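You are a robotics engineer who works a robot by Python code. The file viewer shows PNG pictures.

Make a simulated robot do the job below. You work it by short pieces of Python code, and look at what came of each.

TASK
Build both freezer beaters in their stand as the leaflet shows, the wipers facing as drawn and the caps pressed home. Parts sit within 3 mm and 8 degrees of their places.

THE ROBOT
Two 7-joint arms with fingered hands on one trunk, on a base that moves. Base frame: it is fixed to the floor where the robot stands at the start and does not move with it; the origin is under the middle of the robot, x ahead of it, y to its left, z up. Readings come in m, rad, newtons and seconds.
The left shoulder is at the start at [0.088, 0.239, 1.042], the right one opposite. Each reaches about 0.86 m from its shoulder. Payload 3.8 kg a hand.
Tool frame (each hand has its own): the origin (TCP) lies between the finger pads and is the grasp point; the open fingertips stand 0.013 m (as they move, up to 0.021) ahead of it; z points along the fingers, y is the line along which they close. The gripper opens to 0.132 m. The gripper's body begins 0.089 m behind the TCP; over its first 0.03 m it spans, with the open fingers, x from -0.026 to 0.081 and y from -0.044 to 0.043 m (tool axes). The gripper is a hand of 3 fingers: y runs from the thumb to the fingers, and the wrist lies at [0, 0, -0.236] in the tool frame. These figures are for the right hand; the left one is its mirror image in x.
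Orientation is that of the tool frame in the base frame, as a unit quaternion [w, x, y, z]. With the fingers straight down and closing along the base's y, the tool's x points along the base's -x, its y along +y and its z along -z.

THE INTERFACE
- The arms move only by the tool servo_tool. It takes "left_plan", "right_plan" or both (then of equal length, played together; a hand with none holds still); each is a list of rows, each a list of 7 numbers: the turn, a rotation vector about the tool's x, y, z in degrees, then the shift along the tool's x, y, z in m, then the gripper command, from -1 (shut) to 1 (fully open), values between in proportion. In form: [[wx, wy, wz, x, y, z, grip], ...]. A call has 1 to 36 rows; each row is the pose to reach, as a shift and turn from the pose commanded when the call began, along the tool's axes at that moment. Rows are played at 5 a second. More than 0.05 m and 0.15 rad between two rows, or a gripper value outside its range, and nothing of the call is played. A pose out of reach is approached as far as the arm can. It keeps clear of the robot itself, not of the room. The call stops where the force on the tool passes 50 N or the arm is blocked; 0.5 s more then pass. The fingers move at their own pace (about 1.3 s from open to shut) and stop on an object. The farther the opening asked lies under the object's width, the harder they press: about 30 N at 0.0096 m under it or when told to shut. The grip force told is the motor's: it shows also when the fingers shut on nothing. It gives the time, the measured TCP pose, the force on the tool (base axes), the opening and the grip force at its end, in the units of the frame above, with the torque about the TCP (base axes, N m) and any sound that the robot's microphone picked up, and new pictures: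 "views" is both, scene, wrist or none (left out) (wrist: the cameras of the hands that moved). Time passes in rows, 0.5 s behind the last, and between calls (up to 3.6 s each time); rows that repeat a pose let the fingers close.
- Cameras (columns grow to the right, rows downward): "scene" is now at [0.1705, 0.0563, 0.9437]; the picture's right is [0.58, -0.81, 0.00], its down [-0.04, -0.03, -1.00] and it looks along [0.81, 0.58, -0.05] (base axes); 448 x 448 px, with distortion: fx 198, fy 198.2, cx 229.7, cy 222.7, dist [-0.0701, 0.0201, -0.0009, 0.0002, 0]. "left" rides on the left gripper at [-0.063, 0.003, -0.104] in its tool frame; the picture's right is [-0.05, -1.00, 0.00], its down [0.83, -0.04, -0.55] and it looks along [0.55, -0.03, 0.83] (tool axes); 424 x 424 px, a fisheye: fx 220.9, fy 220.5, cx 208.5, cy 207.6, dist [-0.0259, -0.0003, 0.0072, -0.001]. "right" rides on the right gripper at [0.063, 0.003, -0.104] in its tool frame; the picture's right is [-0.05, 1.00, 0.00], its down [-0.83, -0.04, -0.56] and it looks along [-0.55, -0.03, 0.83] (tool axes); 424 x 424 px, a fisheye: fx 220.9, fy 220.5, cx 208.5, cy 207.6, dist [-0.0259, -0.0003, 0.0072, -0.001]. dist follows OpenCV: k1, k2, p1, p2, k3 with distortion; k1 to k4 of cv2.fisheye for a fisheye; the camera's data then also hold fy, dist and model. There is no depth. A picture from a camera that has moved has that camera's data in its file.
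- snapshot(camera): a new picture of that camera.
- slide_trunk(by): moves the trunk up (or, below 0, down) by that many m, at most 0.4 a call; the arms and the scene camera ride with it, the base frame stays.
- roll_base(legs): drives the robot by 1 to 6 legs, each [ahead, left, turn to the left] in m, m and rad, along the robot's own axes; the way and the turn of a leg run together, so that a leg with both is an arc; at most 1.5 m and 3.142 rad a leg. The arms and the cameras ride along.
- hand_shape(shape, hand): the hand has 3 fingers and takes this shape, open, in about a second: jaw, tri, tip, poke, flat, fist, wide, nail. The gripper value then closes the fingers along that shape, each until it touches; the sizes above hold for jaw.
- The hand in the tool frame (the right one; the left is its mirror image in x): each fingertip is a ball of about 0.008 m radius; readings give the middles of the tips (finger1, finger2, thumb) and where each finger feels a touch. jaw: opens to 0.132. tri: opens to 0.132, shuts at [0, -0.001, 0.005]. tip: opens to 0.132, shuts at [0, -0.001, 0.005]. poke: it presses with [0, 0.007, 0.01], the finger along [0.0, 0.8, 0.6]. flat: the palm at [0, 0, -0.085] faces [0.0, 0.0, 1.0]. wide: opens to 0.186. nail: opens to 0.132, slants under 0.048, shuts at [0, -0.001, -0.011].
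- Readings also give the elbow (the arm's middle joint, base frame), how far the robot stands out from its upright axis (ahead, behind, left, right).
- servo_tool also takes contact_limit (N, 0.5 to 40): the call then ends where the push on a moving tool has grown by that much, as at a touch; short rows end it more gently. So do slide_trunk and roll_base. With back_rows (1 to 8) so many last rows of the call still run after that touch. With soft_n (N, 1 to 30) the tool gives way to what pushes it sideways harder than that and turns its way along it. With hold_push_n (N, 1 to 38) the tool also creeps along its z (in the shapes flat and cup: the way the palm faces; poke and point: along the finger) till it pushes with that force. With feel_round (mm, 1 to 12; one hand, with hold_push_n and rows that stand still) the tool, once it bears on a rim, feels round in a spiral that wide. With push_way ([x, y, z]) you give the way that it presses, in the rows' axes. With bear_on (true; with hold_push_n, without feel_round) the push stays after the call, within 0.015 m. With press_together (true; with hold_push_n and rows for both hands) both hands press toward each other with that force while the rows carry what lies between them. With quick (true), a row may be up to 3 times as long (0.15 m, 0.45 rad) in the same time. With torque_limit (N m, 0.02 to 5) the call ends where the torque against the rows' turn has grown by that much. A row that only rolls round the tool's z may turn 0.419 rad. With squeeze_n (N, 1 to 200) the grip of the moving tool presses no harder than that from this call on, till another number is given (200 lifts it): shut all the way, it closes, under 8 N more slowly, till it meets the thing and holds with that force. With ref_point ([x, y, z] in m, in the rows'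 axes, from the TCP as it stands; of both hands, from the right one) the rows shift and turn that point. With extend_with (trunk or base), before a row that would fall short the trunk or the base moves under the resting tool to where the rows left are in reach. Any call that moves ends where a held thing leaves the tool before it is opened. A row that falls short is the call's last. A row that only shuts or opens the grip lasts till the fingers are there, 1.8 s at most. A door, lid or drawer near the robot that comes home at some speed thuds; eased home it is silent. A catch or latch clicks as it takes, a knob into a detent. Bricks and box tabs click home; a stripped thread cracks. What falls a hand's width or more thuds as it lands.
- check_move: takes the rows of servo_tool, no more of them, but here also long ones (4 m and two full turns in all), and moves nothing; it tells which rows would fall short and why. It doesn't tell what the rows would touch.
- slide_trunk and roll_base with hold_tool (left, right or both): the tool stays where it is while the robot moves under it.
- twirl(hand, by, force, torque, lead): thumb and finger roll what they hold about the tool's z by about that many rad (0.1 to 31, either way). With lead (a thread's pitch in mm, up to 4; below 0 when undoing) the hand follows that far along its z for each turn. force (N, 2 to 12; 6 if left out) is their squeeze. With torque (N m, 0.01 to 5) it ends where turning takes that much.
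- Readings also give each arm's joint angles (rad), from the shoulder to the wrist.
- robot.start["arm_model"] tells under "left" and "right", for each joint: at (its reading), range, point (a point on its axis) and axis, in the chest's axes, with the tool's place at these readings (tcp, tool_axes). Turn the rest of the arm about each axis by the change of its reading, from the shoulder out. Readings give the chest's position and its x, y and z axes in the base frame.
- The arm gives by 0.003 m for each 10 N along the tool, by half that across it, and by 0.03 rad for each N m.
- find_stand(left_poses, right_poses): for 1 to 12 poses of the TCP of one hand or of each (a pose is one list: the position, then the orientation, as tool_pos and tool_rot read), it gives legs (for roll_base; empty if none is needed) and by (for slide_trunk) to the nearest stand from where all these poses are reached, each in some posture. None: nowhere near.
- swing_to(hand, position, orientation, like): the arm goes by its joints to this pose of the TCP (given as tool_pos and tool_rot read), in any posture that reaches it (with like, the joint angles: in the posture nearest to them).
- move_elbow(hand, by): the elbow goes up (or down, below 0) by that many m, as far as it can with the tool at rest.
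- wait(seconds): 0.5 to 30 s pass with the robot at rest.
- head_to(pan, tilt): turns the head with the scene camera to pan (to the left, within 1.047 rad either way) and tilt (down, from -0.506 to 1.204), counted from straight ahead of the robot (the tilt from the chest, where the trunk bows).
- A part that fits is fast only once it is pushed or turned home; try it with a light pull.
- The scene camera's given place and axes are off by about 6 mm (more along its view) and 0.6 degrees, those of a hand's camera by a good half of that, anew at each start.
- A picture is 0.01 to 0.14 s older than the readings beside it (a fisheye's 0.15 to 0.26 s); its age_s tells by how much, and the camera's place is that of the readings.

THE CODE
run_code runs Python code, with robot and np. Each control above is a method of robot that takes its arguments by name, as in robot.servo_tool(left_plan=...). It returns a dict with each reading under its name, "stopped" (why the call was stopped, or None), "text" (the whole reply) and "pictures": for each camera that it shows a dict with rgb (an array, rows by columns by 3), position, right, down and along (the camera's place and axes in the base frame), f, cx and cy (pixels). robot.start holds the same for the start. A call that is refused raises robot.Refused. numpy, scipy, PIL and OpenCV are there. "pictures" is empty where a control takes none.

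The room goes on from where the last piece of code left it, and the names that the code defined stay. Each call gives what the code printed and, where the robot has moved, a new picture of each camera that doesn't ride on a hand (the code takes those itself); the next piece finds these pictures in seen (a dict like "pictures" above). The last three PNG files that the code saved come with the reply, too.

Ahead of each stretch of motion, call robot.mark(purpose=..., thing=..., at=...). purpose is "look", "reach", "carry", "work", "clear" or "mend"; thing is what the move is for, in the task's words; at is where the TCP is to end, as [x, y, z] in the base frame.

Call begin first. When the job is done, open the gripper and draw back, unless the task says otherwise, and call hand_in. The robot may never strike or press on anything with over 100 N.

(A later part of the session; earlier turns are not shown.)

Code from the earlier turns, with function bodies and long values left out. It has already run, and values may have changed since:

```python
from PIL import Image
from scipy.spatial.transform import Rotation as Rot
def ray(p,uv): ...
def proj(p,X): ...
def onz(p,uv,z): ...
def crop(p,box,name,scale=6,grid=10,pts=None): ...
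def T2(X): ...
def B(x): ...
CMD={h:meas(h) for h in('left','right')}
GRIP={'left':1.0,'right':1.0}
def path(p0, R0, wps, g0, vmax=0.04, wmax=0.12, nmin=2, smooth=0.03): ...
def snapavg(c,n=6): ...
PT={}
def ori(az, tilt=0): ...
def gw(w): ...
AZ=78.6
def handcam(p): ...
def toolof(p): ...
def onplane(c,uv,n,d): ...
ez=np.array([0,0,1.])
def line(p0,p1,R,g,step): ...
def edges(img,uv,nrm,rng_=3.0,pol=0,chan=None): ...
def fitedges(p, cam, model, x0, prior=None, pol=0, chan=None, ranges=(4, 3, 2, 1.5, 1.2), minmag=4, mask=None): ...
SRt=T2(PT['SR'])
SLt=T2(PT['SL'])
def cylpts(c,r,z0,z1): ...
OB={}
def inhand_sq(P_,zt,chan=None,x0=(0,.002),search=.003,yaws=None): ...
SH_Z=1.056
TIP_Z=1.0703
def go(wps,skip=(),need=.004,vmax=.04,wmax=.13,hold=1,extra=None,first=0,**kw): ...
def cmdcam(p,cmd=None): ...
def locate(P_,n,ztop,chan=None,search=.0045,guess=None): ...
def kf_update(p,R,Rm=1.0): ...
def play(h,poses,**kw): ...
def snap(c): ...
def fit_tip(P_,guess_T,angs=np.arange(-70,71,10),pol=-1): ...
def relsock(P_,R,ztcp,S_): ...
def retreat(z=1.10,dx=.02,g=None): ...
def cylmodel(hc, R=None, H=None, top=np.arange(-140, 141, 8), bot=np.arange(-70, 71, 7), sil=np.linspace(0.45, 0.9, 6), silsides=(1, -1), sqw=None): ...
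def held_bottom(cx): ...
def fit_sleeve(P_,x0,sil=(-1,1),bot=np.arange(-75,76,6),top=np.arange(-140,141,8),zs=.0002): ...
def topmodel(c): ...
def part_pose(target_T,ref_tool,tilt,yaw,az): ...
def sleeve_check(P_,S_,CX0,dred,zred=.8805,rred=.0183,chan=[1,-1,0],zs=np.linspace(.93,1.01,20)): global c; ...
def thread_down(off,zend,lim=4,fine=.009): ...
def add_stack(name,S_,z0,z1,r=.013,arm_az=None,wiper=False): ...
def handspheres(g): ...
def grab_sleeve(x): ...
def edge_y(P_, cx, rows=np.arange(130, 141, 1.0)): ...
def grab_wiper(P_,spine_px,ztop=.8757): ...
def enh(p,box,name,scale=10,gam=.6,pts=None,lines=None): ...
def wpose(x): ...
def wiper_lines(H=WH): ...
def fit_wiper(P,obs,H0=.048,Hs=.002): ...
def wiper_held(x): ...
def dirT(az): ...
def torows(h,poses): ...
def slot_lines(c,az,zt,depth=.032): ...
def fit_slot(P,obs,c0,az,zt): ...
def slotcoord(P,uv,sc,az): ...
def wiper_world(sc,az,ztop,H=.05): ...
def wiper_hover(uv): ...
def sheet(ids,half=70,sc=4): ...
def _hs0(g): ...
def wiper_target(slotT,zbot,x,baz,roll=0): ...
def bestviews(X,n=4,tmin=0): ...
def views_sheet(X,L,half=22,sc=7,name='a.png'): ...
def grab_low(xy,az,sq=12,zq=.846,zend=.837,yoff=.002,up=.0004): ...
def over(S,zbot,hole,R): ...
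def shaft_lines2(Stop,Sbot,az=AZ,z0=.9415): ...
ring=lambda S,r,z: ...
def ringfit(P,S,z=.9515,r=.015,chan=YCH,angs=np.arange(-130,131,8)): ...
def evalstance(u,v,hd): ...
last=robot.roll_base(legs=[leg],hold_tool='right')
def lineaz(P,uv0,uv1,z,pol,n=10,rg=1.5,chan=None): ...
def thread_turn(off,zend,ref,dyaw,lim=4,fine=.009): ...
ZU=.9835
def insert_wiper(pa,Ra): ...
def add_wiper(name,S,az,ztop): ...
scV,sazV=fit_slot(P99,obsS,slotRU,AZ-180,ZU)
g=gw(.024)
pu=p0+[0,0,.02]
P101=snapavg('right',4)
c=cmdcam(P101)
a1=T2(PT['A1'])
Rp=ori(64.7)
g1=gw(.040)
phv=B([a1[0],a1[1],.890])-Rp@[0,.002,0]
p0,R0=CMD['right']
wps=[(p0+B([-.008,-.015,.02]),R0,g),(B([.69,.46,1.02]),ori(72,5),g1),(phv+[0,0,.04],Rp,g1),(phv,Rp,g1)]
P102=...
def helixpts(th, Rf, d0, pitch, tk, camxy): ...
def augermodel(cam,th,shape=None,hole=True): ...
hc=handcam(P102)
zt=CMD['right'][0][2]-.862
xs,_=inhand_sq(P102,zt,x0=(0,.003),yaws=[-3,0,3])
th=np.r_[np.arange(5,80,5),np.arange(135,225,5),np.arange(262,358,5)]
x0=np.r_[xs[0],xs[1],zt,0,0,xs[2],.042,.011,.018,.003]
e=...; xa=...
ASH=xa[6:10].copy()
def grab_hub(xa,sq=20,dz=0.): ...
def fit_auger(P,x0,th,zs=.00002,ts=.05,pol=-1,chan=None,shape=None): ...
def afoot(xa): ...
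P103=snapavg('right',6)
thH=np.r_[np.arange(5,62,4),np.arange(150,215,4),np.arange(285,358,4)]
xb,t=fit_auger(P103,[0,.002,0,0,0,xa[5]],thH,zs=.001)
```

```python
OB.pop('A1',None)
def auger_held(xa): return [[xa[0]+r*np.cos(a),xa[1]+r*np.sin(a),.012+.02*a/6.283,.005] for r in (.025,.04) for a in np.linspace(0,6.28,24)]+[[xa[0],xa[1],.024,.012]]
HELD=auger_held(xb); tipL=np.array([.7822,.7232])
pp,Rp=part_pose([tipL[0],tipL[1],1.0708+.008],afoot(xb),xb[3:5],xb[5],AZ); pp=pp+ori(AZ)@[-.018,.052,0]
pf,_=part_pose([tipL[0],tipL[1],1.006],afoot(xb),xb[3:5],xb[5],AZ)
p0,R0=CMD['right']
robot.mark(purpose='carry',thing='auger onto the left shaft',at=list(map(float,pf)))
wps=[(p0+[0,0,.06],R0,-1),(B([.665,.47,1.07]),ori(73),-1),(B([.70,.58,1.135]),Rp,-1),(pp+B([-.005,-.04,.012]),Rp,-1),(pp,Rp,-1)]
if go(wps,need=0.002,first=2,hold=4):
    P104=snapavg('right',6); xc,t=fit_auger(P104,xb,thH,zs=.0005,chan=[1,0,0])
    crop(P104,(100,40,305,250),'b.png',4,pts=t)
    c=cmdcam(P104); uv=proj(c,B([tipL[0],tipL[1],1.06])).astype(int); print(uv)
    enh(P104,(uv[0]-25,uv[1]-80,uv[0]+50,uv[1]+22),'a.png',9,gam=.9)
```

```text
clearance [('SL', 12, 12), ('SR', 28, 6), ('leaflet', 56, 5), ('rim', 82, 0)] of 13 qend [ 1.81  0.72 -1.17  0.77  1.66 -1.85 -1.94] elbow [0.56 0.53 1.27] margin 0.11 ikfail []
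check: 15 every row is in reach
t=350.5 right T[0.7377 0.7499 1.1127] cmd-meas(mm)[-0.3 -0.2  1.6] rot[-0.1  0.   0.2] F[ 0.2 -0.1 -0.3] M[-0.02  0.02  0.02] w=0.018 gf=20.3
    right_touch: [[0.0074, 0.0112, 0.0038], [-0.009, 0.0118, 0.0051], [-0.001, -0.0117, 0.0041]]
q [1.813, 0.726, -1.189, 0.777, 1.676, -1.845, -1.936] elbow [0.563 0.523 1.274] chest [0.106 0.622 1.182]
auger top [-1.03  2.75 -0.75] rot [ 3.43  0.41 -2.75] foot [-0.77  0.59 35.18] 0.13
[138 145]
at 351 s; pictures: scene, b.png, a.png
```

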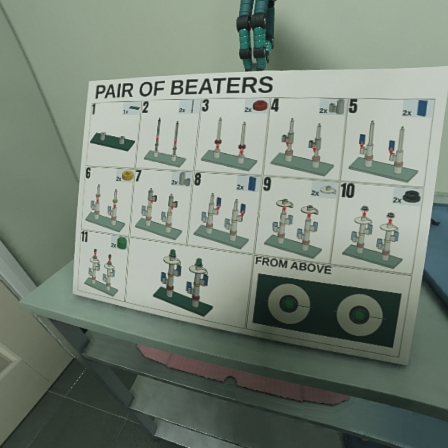

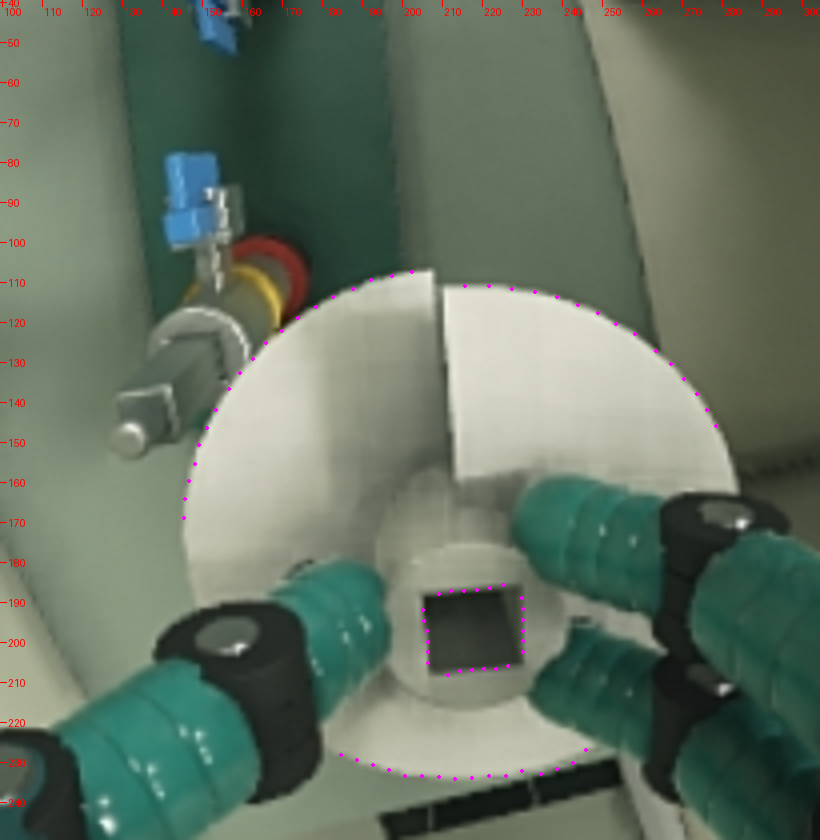

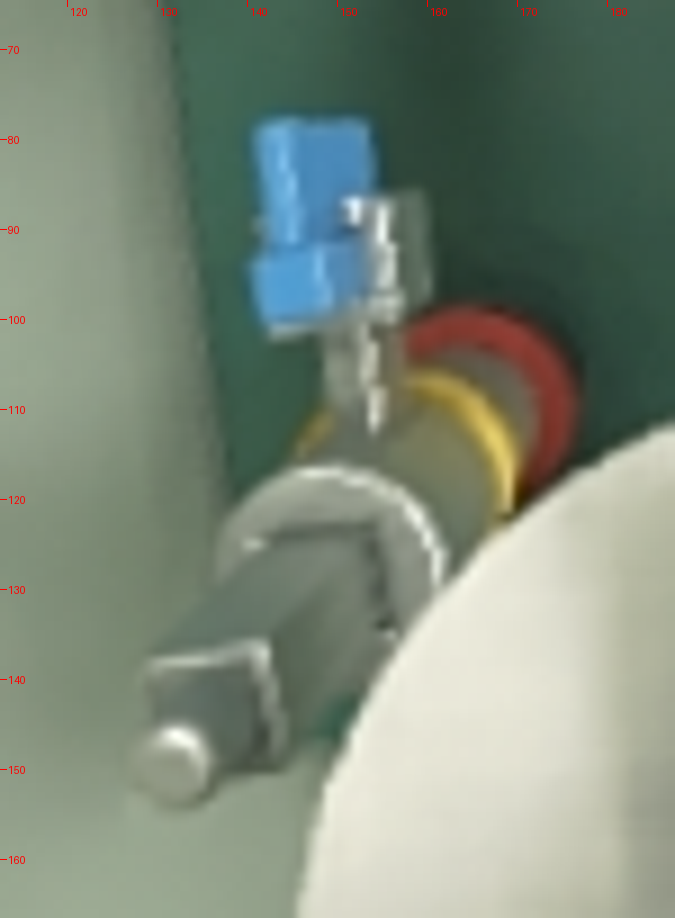

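```python
c=cmdcam(P104); hc=handcam(P104)
tp=T2(onz(c,(131.8,149.6),TIP_Z)); cs=T2(onz(c,[(128.3,138.2),(141.8,136.3),(144.5,149.8)],SH_Z)); print('tip',tp,'shoulder centre',(cs[0]+cs[2])/2,'sides',np.linalg.norm(cs[1]-cs[0]),np.linalg.norm(cs[2]-cs[1]))
print('shaft yaw',lineaz(P104,(130,138.0),(140.5,136.5),SH_Z,0)[0],np.degrees(np.arctan2(*(cs[2]-cs[1])[1::-1])),np.degrees(np.arctan2(*(cs[1]-cs[0])[1::-1]))-90)
wb=T2(onz(c,(142.7,78.0),1.0045)); ws=T2(onz(c,np.array([(140.4,92.7),(148,91.6),(142,100.7),(149.5,100)]).mean(0),1.0045)); print('blade',wb,'spine',ws,np.degrees(np.arctan2(*(ws-wb)[1::-1])),np.linalg.norm(ws-wb),'spine->tip',np.degrees(np.arctan2(*(tp-ws)[1::-1])))
def step_yaw(P,xa):
    hc=handcam(P); Rr=Rot.from_rotvec([xa[3],xa[4],0]).as_matrix(); n=Rr[:,2]; d=n@xa[:3]+ASH[1]
    L=xa[:3]+np.array([[r*np.cos(xa[5]),r*np.sin(xa[5]),ASH[1]] for r in np.linspace(.017,.041,14)])@Rr.T
    uv=proj(hc,L); nr=np.tile([1.,0],(len(uv),1)); o,m=edges(P['rgb'],uv,nr,3,1); X=(onplane(hc,uv+o[:,None]*nr,n,d)-xa[:3])@Rr
    k=np.polyfit(X[:,0],X[:,1],1); print('step dir',np.degrees(np.arctan(k[0])).round(2),'offset',(k[1]*1e3).round(2),'radial',np.degrees(np.arctan2(X[-3:,1].mean(),X[-3:,0].mean())).round(2)); return np.arctan(k[0])
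step_yaw(P102,xa); step_yaw(P103,xb); step_yaw(P104,xc)
inhand_sq(P104,xc[2],x0=xc[:2],yaws=[-4,-2,0]);
```

```text
tip [0.78493551 0.72219661 1.0703    ] shoulder centre [0.78508463 0.72242478 1.056     ] sides 0.010823786416293592 0.011014492301781361
shaft yaw 75.8200889093693 79.9337312545432 77.55267221066771
blade [0.77423365 0.67227749 1.0045    ] spine [0.77781143 0.69030345 1.0045    ] 78.77387291920182 0.01837759033893783 spine->tip 77.40835924721806
step dir 0.04 offset -0.35 radial -0.42
step dir -2.17 offset 0.08 radial -2.0
step dir -1.83 offset -0.21 radial -2.12
in hand [-1.06  2.74 12.81] -3.6 0.21
at 351 s; pictures: none, as the robot has not moved
```

```python
shL=np.array([.7850,.7223]); xc[5]=np.radians(-2.2)
p0,R0=CMD['right']
p1,R1=part_pose([shL[0],shL[1],1.0708+.004],afoot(xc),xc[3:5],xc[5],78.2); p2=p1-[0,0,.0148]
pm=p0*.15+p1*.85; pm[2]=p0[2]
play('right',path(p0,R0,[(pm,R1,-1),(p1,R1,-1)],-1,.02)+[(p1,R1,-1)])
rr=play('right',line(p1,p2,R1,-1,.004)+[(p2,R1,-1)]*2,contact_limit=3)
P105=snapavg('right',6); xd,t=fit_auger(P105,xc,thH,zs=.0003,chan=[1,0,0]); step_yaw(P105,xd)
c=cmdcam(P105); waz=np.degrees(np.arctan2(*(wb-ws)[1::-1]))
enh(P105,(180,70,240,125),'a.png',14,gam=.9,lines=[proj(c,L) for L in wiper_world(ws,waz,1.0045,.05)[:2]])
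enh(P104,(125,65,185,120),'b.png',14,gam=.9,lines=[proj(cmdcam(P104),L) for L in wiper_world(ws,waz,1.0045,.05)[:2]])
enh(P105,(180,70,240,125),'c.png',14,gam=.9)
```

```text
t=352.1 right T[0.7859 0.7212 1.1109] cmd-meas(mm)[ 1.5 -0.5 -1. ] rot[-0.   0.1  0.1] F[-0.7 -0.3 -0.7] M[0.   0.02 0.03] w=0.0183 gf=19.9
    right_touch: [[0.008, 0.0111, 0.0044], [-0.009, 0.0126, 0.0046], [-0.0007, -0.0104, 0.0036]]
t=353.5 right T[0.789  0.7207 1.0969] cmd-meas(mm)[-1.7 -0.1 -1.8] rot[-0.   0.1  0.1] F[-0.  -0.1  0.1] M[-0.01  0.    0.03] w=0.0183 gf=19.9
    right_touch: [[0.007, 0.0101, 0.0032], [-0.0089, 0.0123, 0.0045], [-0.0016, -0.0109, 0.0046]]
auger top [-1.2   2.56 -0.8 ] rot [ 3.11  1.04 -3.  ] foot [-0.54  0.6  35.14] 0.12
step dir -1.64 offset -0.44 radial -2.15
at 354 s; pictures: scene, a.png, b.png, c.png
```

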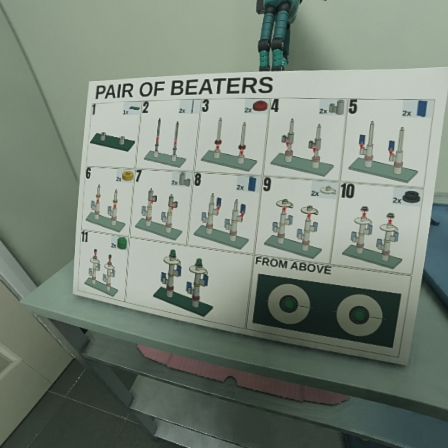

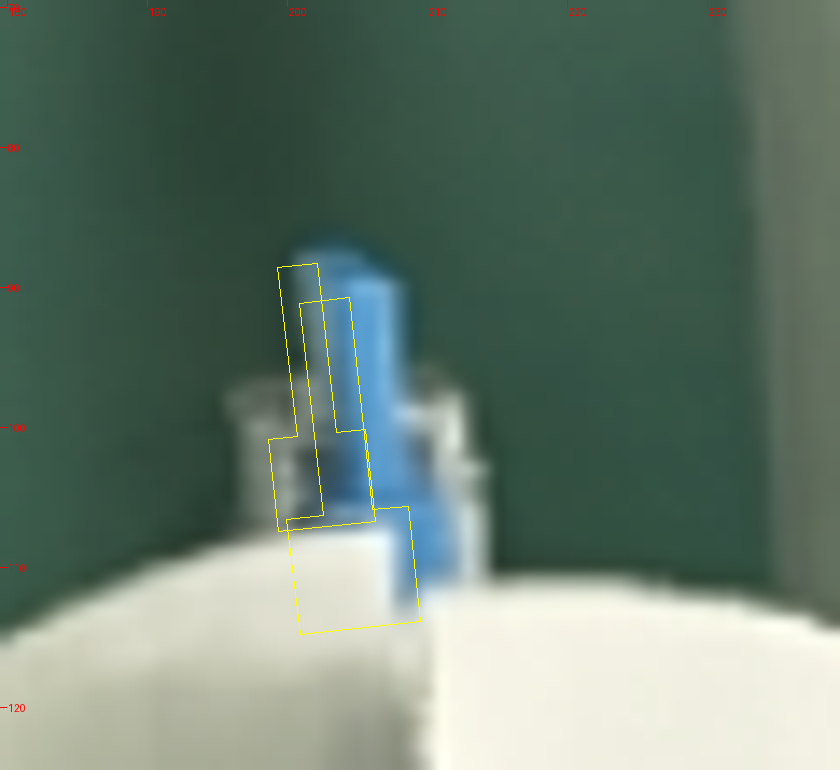

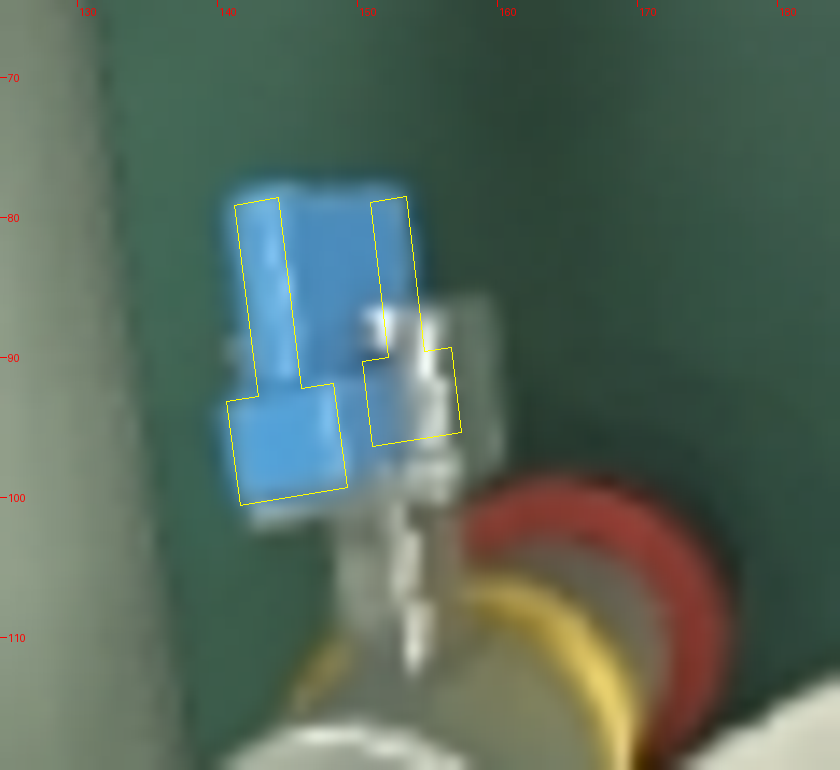

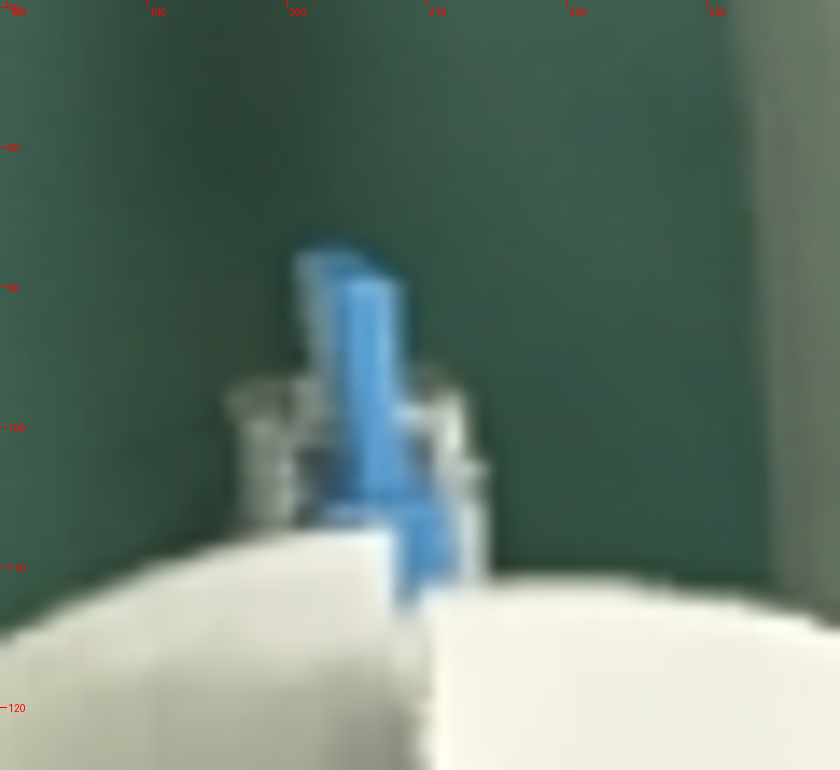

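```python
cA,cB=cmdcam(P104),cmdcam(P105)
pairs=[((142.65,78.0),(206.1,89.5),1.0045),((144.5,91.8),(207.05,105.2),1.0045),((144.4,91.95),(207.1,105.2),1.0045),((156,86.5),(212.6,97.6),ZU),((152.7,77.9),(202.8,87.4),.9545),((159.8,85.5),(209.5,96.3),.9515)]
for a,b,z in pairs: print(z,((T2(onz(cB,b,z))-T2(onz(cA,a,z)))[:2]*1e3).round(2))
# stand plate edges
for P,e0,e1 in ((P104,(196.5,60),(199,100)),(P104,(130,55),(135.5,105))): print(lineaz(P,e0,e1,.831,0,20,2.5))
Image.fromarray(np.hstack([P104['rgb'],P105['rgb']])).resize((1696,848),Image.BICUBIC).save('a.png')
p0,R0=CMD['right']; print(T2(p0+R0@afoot(xd)))
```

```text
1.0045 [-3.01  0.55]
1.0045 [-2.21  0.59]
1.0045 [-2.39  0.5 ]
0.9835 [-1.41 -0.77]
0.9545 [-1.61  0.29]
0.9515 [-1.03  0.62]
(np.float64(78.06272359261297), array([0.72265325, 0.69211939]))
(np.float64(78.61014830381228), array([0.82819797, 0.65440754]))
[0.78504408 0.72216869 1.06029714]
at 354 s; pictures: a.png
```

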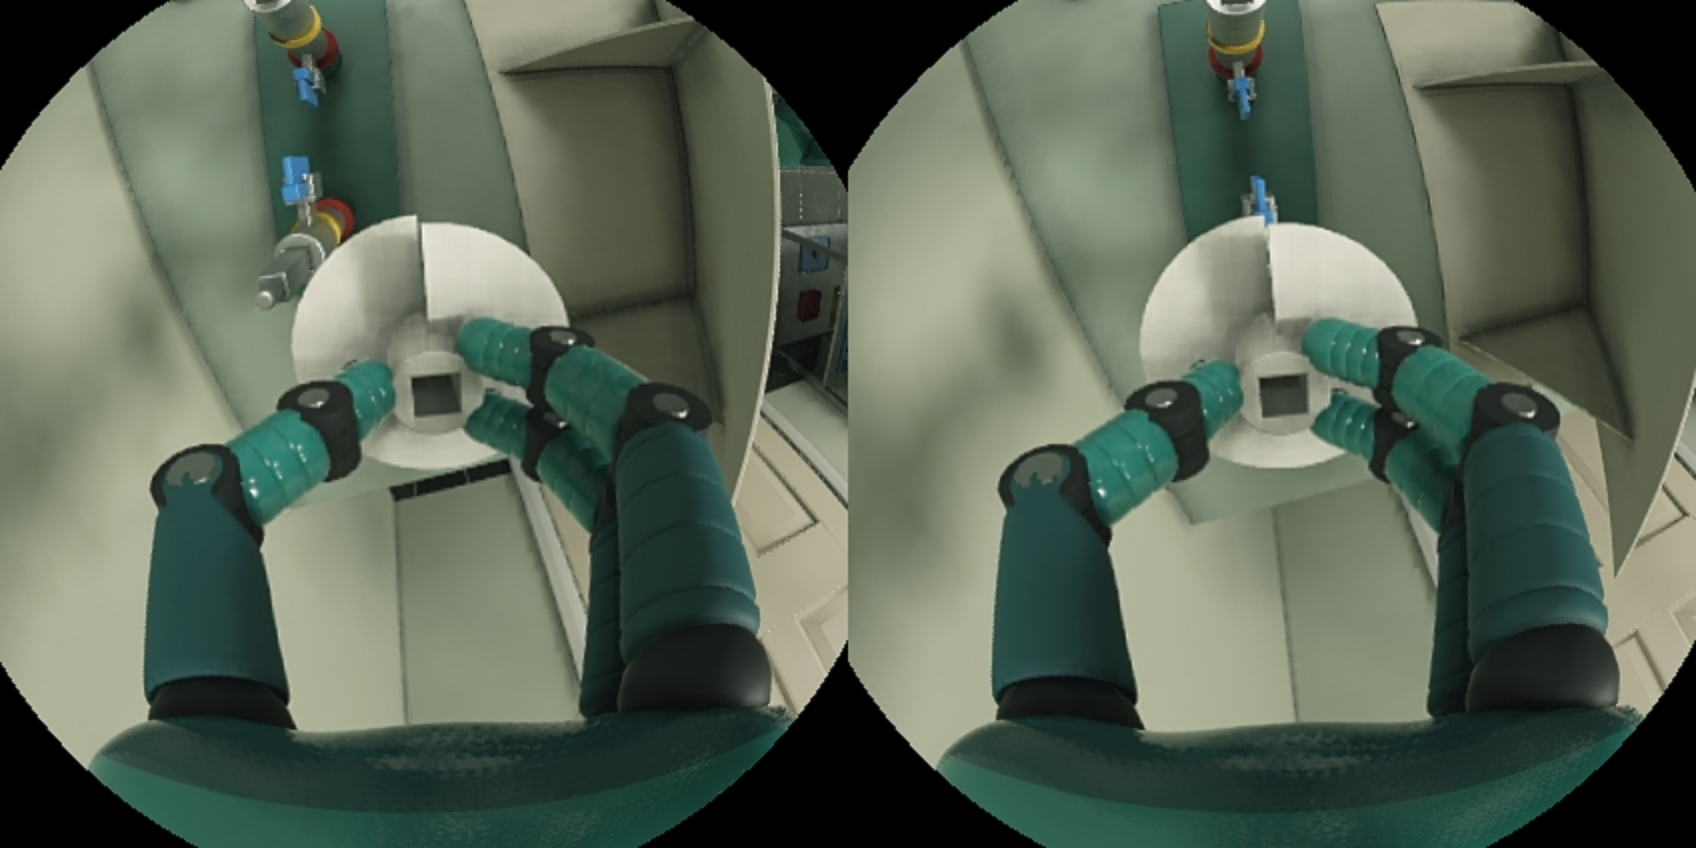

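```python
def plate_edges(P,along):
    c=cmdcam(P); out=[]; mid=(SLt+SRt)/2*[1,1,0]+[0,0,.831]
    for s in (-1,1):
        X=mid+np.outer(along,dirT(AZ))+s*.0555*dirT(AZ+90); uv=proj(c,B(X)); n=proj(c,B(X+s*.001*dirT(AZ+90)))-uv; n/=np.linalg.norm(n,axis=1)[:,None]
        o,m=edges(P['rgb'],uv,n,3,1); Y=T2(onz(c,uv+o[:,None]*n,.831)); out.append(np.median((Y-mid)@dirT(AZ+90))*1e3)
    return np.round(out,2),round(np.mean(out),2)
al=np.linspace(-.05,.03,20)
print(plate_edges(P104,al),plate_edges(P105,al))
for P in (P104,P105): print((T2(toolof(P)[0]-P['cmd'][0])*1e3).round(1),Rot.from_matrix(P['cmd'][1].T@toolof(P)[1]).as_rotvec(degrees=True).round(2))
# two-view triangulation of the blade's top corner
def tri(items):
    A=np.zeros((3,3)); b=np.zeros(3)
    for c,uv in items:
        d=ray(c,uv); M=np.eye(3)-np.outer(d,d); A+=M; b+=M@c['position']
    return T2(np.linalg.solve(A,b))
for a,b,z in pairs: print(z,tri([(cA,a),(cB,b)]).round(4))
```

```text
(array([-56.78,  54.37]), np.float64(-1.21)) (array([-54.46,  55.55]), np.float64(0.55))
[-2.1 -0.2 -1.2] [0.01 0.04 0.19]
[-1.1  0.5 -0.3] [ 0.15 -0.1  -0.02]
1.0045 [0.7719 0.6726 1.0145]
1.0045 [0.775  0.6858 1.0122]
1.0045 [0.775  0.6858 1.0125]
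0.9835 [0.7675 0.6839 0.9867]
0.9545 [0.7723 0.6726 0.9613]
0.9515 [0.7683 0.6842 0.9569]
at 354 s; pictures: none, as the robot has not moved
```

```python
rr=thread_turn([-.002,.00055],1.037,afoot(xd),0.4)
print(T2(CMD['right'][0]))
P106=snapavg('right',4); crop(P106,(130,70,305,250),'b.png',5)
```

```text
t=357.4 right T[0.7852 0.7209 1.0435] cmd-meas(mm)[0.3 0.4 0. ] rot[-0.1  0.3 -0.1] F[0.  0.7 1.7] M[ 0.01 -0.03  0.03] w=0.0187 gf=19.8
    right_touch: [[0.0084, 0.0115, 0.0042], [-0.0096, 0.0124, 0.005], [-0.0005, -0.0113, 0.0045]]
    stopped in row 16 (right hand): the force on the tool changed by as much as was asked; the commanded pose now lies on the row's line, as far along as the tool got
[0.78546576 0.72130473 1.0435    ]
at 357 s; pictures: scene, b.png
```

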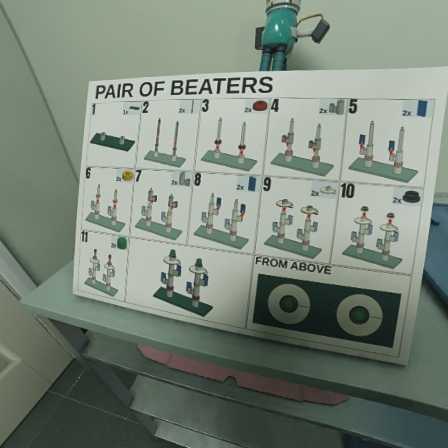

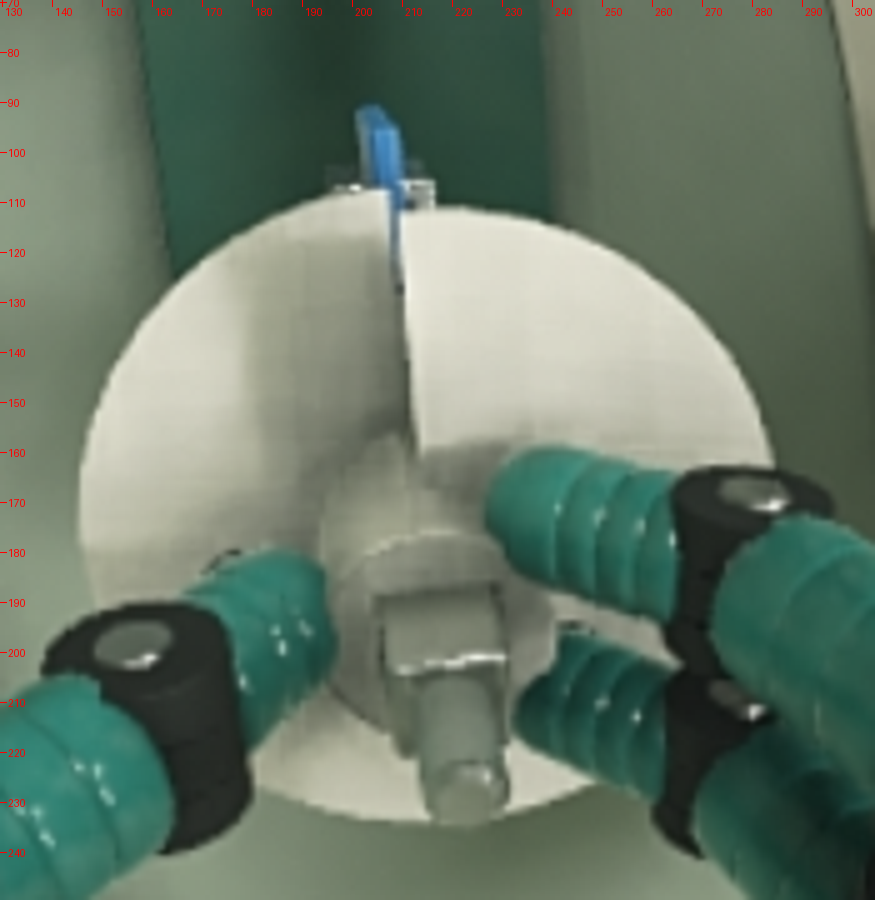

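```python
p0,R0=CMD['right']; g=gw(.040)
robot.mark(purpose='clear',thing='auger on the left shaft',at=list(map(float,[p0[0],p0[1],1.10])))
rr=play('right',[(p0,R0,g)]*3); HELD=[]
def add_auger(name,S):
    OB[name]=np.vstack([OB[name],cylpts(S,.0122,1.007,1.044)]+[np.array([S[0],S[1],1.033-.0196*a/360])+r*dirT(AZ-180-a) for a in range(0,360,6) for r in (.02,.028,.036,.0438)])
add_auger('SL',SLt)
P107=snapavg('right',4); crop(P107,(130,70,305,250),'a.png',4)
a2=T2(PT['A2']); Rp=ori(23.8); phv=B([a2[0],a2[1],.890])-Rp@[0,.002,0]
robot.mark(purpose='reach',thing='second auger',at=list(map(float,[phv[0],phv[1],.862])))
wps=[(p0+[0,0,.035],R0,g),(p0+B([-.006,-.008,.062]),ori(76),g),(B([.72,.55,1.11]),ori(60),g),(B([.68,.26,.99]),ori(30),g),(phv+[0,0,.035],Rp,g),(phv,Rp,g)]
if go(wps,need=.002,hold=4,first=1,extra=[(phv-[0,0,.028],Rp,g)],skip=('A2',)):
    P108=snapavg('right',6); Image.fromarray(P108['rgb']).resize((848,848),Image.BICUBIC).save('c.png')
    zt=CMD['right'][0][2]-.862; xs,_=inhand_sq(P108,zt,x0=(0,.002),yaws=[-6,-3,0,3,6])
    xa,t=fit_auger(P108,[xs[0],xs[1],zt,0,0,xs[2]],th,ts=.003,chan=[1,0,0]); step_yaw(P108,xa)
    crop(P108,(135,85,295,245),'b.png',5,pts=t)
```

```text
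t=359.1 right T[0.7852 0.7207 1.0431] cmd-meas(mm)[ 0.3  0.6 -0.1] rot[-0.1  0.2 -0.1] F[ 0.1  1.5 -0.9] M[-0.    0.03  0.  ] w=0.0401 gf=0.1
clearance [('SL', 14, 0), ('SR', 24, 4), ('G1', 62, 18), ('K2', 69, 18)] of 19 qend [ 1.06  1.91 -1.66  1.51  2.03 -0.91 -1.8 ] elbow [0.44 0.18 1.27] margin 0.22 ikfail []
check: 20 every row is in reach
t=363.8 right T[0.678  0.1948 0.8904] cmd-meas(mm)[ 1.4 -0.5 -0.4] rot[-0.2 -0.3 -0.2] F[-0.  -0.1  0.1] M[-0.03 -0.    0.01] w=0.0398 gf=0.1
q [1.011, 1.965, -1.545, 1.538, 2.033, -0.988, -1.799] elbow [0.424 0.173 1.283] chest [0.106 0.622 1.182]
in hand [ 0.06  1.33 12.38] -1.7 0.22
auger top [-0.12  1.32 27.92] rot [ 0.07  0.03 -7.28] foot [-0.1   1.28 63.92] 0.11
step dir -13.63 offset 3.89 radial -6.83
at 364 s; pictures: scene, a.png, c.png, b.png
```

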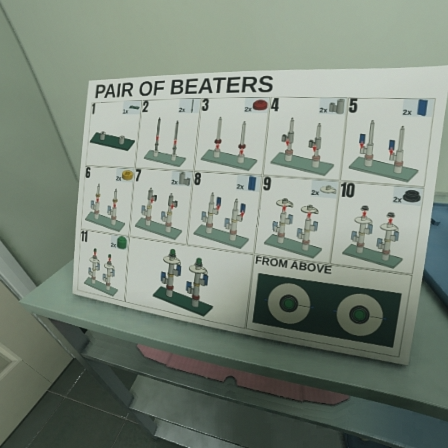

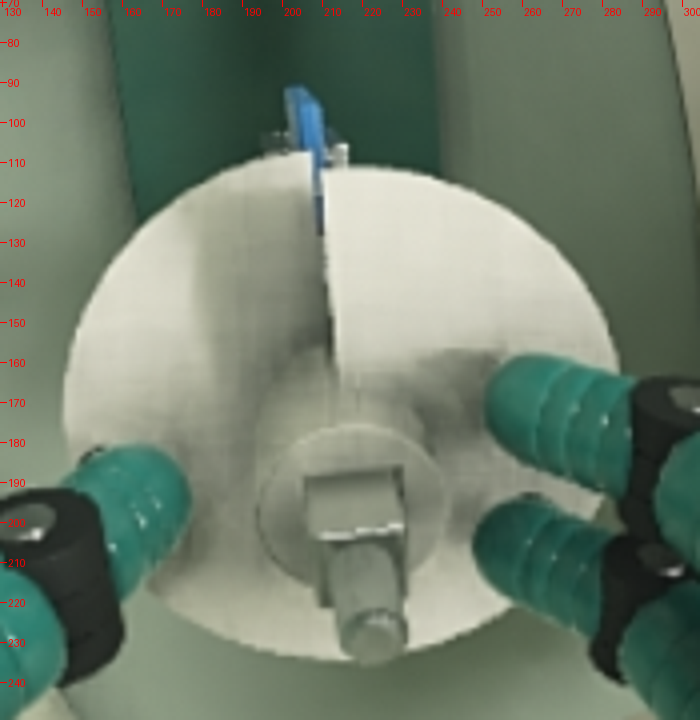

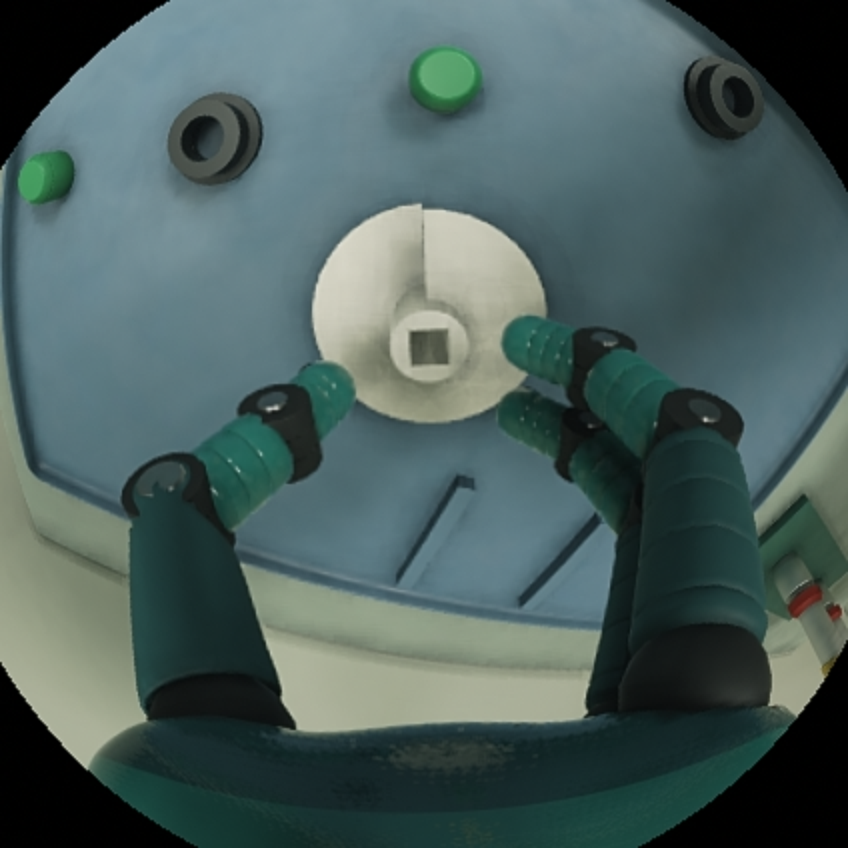

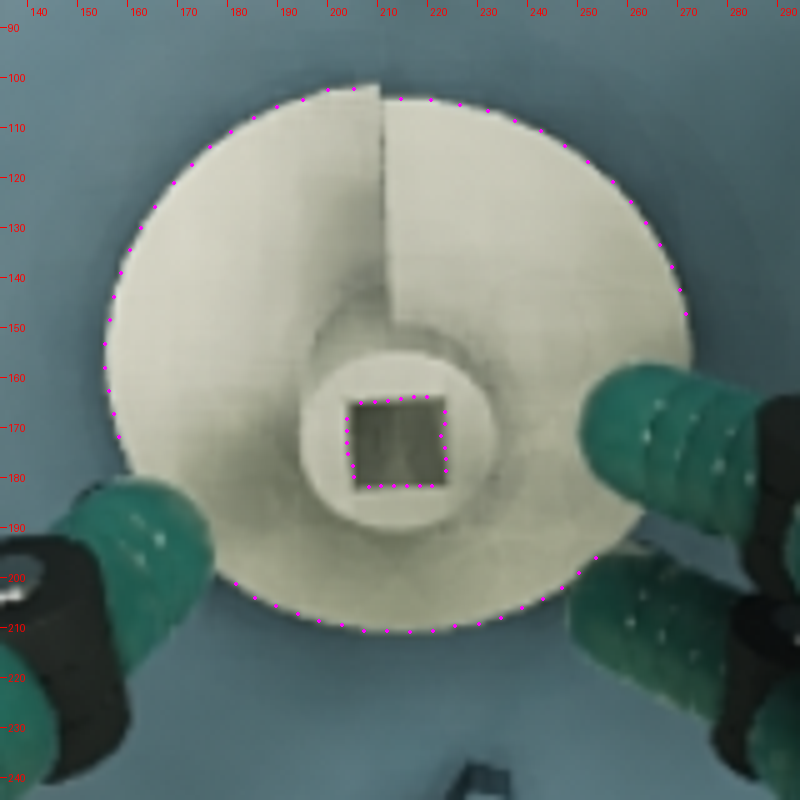

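```python
xa[5]=0; xa[5]=step_yaw(P108,xa); xa[0]=-.0003
grab_hub(xa)
def fit_auger2(P,x0,zs=.0005,chan=[1,0,0]):
    hc=handcam(P); x=np.array(x0,float)
    for k in range(2):
        x,e,t=fitedges(P,hc,augermodel(hc,thH,ASH),x,prior=[.002,.002,zs,.05,.05,.002],pol=-1,chan=chan,ranges=(4,3,2,1.5,1.2),minmag=2)
        x[5]=step_yaw(P,x)
    print('auger top',(x[:3]*1e3).round(2),'rot',np.degrees(x[3:6]).round(2),'foot',(afoot(x)*1e3).round(2),round(e,2)); return x,t
P109=snapavg('right',6); xb,t=fit_auger2(P109,[0,.002,-.0003,0.03,0,xa[5]])
crop(P109,(130,85,305,250),'c.png',4,pts=t)
assert abs(xb[0])<.002 and abs(xb[3])<.1 and abs(xb[5])<.1
OB.pop('A2',None); HELD=auger_held(xb); tipR=np.array([.7555,.5850])
pp,Rp=part_pose([tipR[0],tipR[1],1.0708+.008],afoot(xb),xb[3:5],xb[5],AZ); pp=pp+ori(AZ)@[-.018,.052,0]
pf,_=part_pose([tipR[0],tipR[1],1.007],afoot(xb),xb[3:5],xb[5],AZ)
p0,R0=CMD['right']
robot.mark(purpose='carry',thing='auger onto the right shaft',at=list(map(float,pf)))
wps=[(p0+[0,0,.06],R0,-1),(B([.685,.36,1.07]),ori(52),-1),(pp+B([-.005,-.09,.012]),Rp,-1),(pp,Rp,-1)]
if go(wps,need=0.002,first=2,hold=4):
    P110=snapavg('right',6); xc,t=fit_auger2(P110,xb)
    crop(P110,(100,40,305,250),'b.png',4,pts=t)
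    c=cmdcam(P110); uv=proj(c,B([tipR[0],tipR[1],1.06])).astype(int); print(uv)
    enh(P110,(uv[0]-25,uv[1]-80,uv[0]+50,uv[1]+22),'a.png',9,gam=.9)
```

```text
step dir 1.52 offset -0.63 radial 0.74
t=366.5 right T[0.6786 0.1934 0.8622] cmd-meas(mm)[ 1.   0.8 -0.2] rot[-0.2 -0.2 -0.2] F[ 0.6 -0.6 -0.5] M[-0.02 -0.03 -0.02] w=0.0173 gf=14.0
    right_touch: [[0.0081, 0.0115, 0.0048], [-0.0089, 0.0108, 0.0043], [0.0002, -0.0121, 0.0044]]
[[0.0112, 0.0144, 0.0048], [-0.0114, 0.0148, 0.0053], [0.0004, -0.0176, 0.004]]
step dir -0.17 offset -0.75 radial -1.12
step dir -1.61 offset -0.16 radial -1.92
auger top [-0.24  0.9   0.86] rot [ 0.2   0.   -1.61] foot [-0.23  0.77 36.86] 0.1
clearance [('SR', 13, 13), ('SL', 72, 13), ('G1', 73, 0), ('leaflet', 82, 10)] of 14 qend [ 1.64  1.21 -1.06  1.44  1.73 -1.85 -1.75] elbow [0.57 0.36 1.26] margin 0.15 ikfail []
check: 16 every row is in reach
t=370.6 right T[0.7108 0.6148 1.1154] cmd-meas(mm)[-1.9 -2.3  0.3] rot[ 0.2  0.  -0. ] F[-0.4  0.2  0. ] M[ 0.01 -0.01  0.01] w=0.0169 gf=14.3
    right_touch: [[0.0076, 0.0115, 0.0052], [-0.0086, 0.0111, 0.005], [-0.0009, -0.0118, 0.0045]]
q [1.689, 1.211, -1.164, 1.428, 1.772, -1.806, -1.768] elbow [0.567 0.362 1.275] chest [0.106 0.623 1.183]
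step dir -2.09 offset -0.22 radial -2.56
step dir -2.1 offset -0.2 radial -2.56
auger top [-0.4   1.21  0.86] rot [ 0.62  0.14 -2.1 ] foot [-0.31  0.81 36.86] 0.14
[141 142]
at 371 s; pictures: scene, c.png, b.png, a.png
```

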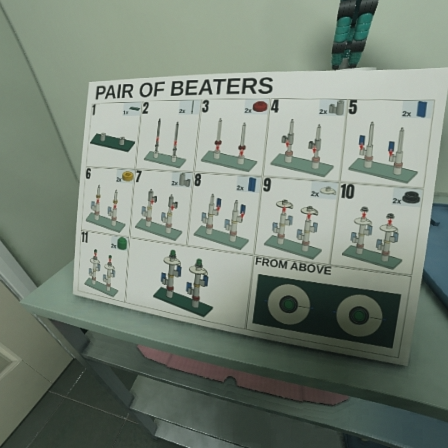

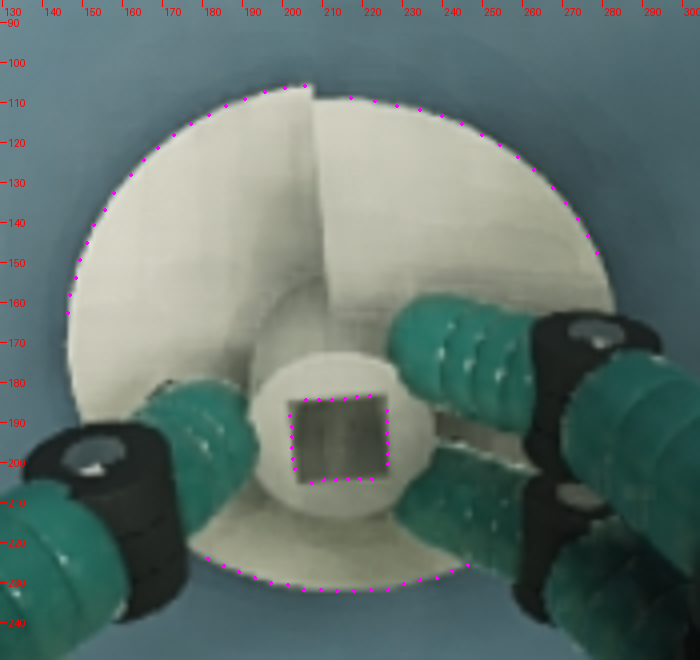

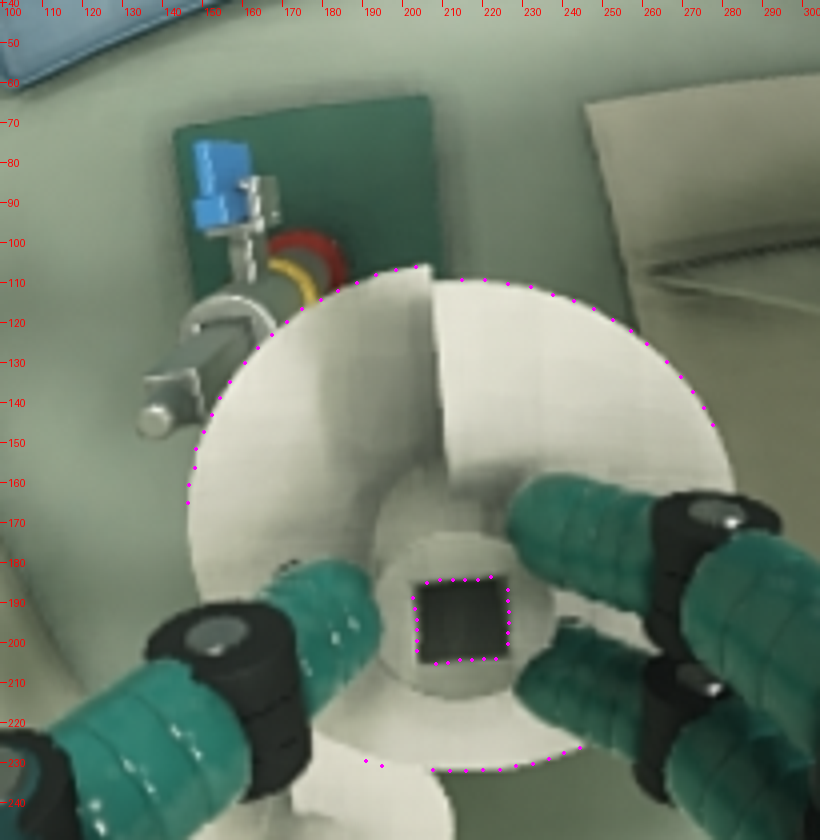

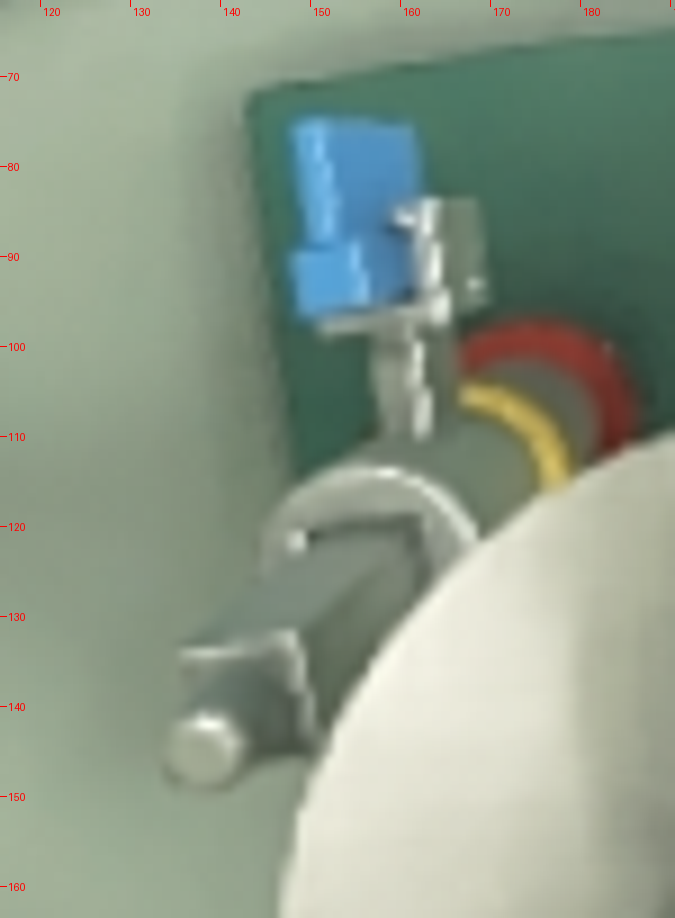

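```python
c=cmdcam(P110)
tp=T2(onz(c,(138.1,145.2),TIP_Z)); cs=T2(onz(c,[(135,134.2),(148.3,132.2),(150.7,145.4)],SH_Z)); print('tip',tp,'shoulder centre',(cs[0]+cs[2])/2,'sides',np.linalg.norm(cs[1]-cs[0]),np.linalg.norm(cs[2]-cs[1]))
print('shaft yaw',lineaz(P110,(136.5,134.0),(147,132.4),SH_Z,0)[0],np.degrees(np.arctan2(*(cs[2]-cs[1])[1::-1])),np.degrees(np.arctan2(*(cs[1]-cs[0])[1::-1]))-90)
al=np.linspace(-.13,-.095,16); print(plate_edges(P110,al))
shR=(tp+(cs[0]+cs[2])/2)[:2]/2
p0,R0=CMD['right']
p1,R1=part_pose([shR[0]-.0005,shR[1],1.0708+.004],afoot(xc),xc[3:5],xc[5],77.6); p2=p1-[0,0,.0148]
pm=p0*.15+p1*.85; pm[2]=p0[2]
play('right',path(p0,R0,[(pm,R1,-1),(p1,R1,-1)],-1,.02)+[(p1,R1,-1)])
rr=play('right',line(p1,p2,R1,-1,.004)+[(p2,R1,-1)]*2,contact_limit=3)
P111=snapavg('right',6); xd,t=fit_auger2(P111,xc,zs=.0002); print(plate_edges(P111,np.linspace(-.135,-.11,16)),plate_edges(P110,np.linspace(-.135,-.11,16)))
enh(P111,(180,70,240,125),'a.png',14,gam=.9)
enh(P110,(130,62,190,117),'b.png',14,gam=.9)
crop(P111,(130,40,305,250),'c.png',4,pts=t)
```

```text
tip [0.75501833 0.58366371 1.0703    ] shoulder centre [0.75536312 0.58362359 1.056     ] sides 0.01092240821588135 0.010876695853582911
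shaft yaw 71.86534764600049 78.81068930649208 78.16826407164686
(array([-54.11,  56.53]), np.float64(1.21))
t=371.9 right T[0.7551 0.5832 1.1122] cmd-meas(mm)[ 0.7 -0.3 -0.6] rot[ 0.2  0.3 -0. ] F[-0.7 -0.1 -1.9] M[-0.03  0.02 -0.01] w=0.0169 gf=13.6
    right_touch: [[0.0081, 0.0109, 0.0049], [-0.0092, 0.011, 0.0045], [-0.0015, -0.0119, 0.0041]]
t=373.3 right T[0.7556 0.5835 1.0981] cmd-meas(mm)[ 0.2 -0.5 -1.3] rot[ 0.3  0.2 -0. ] F[ 0.5  0.4 -1.9] M[ 0.04 -0.03  0.03] w=0.0169 gf=13.9
    right_touch: [[0.0078, 0.0108, 0.005], [-0.008, 0.011, 0.0051], [-0.0005, -0.012, 0.0045]]
step dir -2.15 offset -0.16 radial -2.57
step dir -2.15 offset -0.16 radial -2.56
auger top [-0.42  1.19  0.86] rot [ 0.57  0.15 -2.15] foot [-0.33  0.83 36.86] 0.11
(array([-53.49,  56.52]), np.float64(1.52)) (array([-54.21,  56.5 ]), np.float64(1.14))
at 373 s; pictures: scene, a.png, b.png, c.png
```

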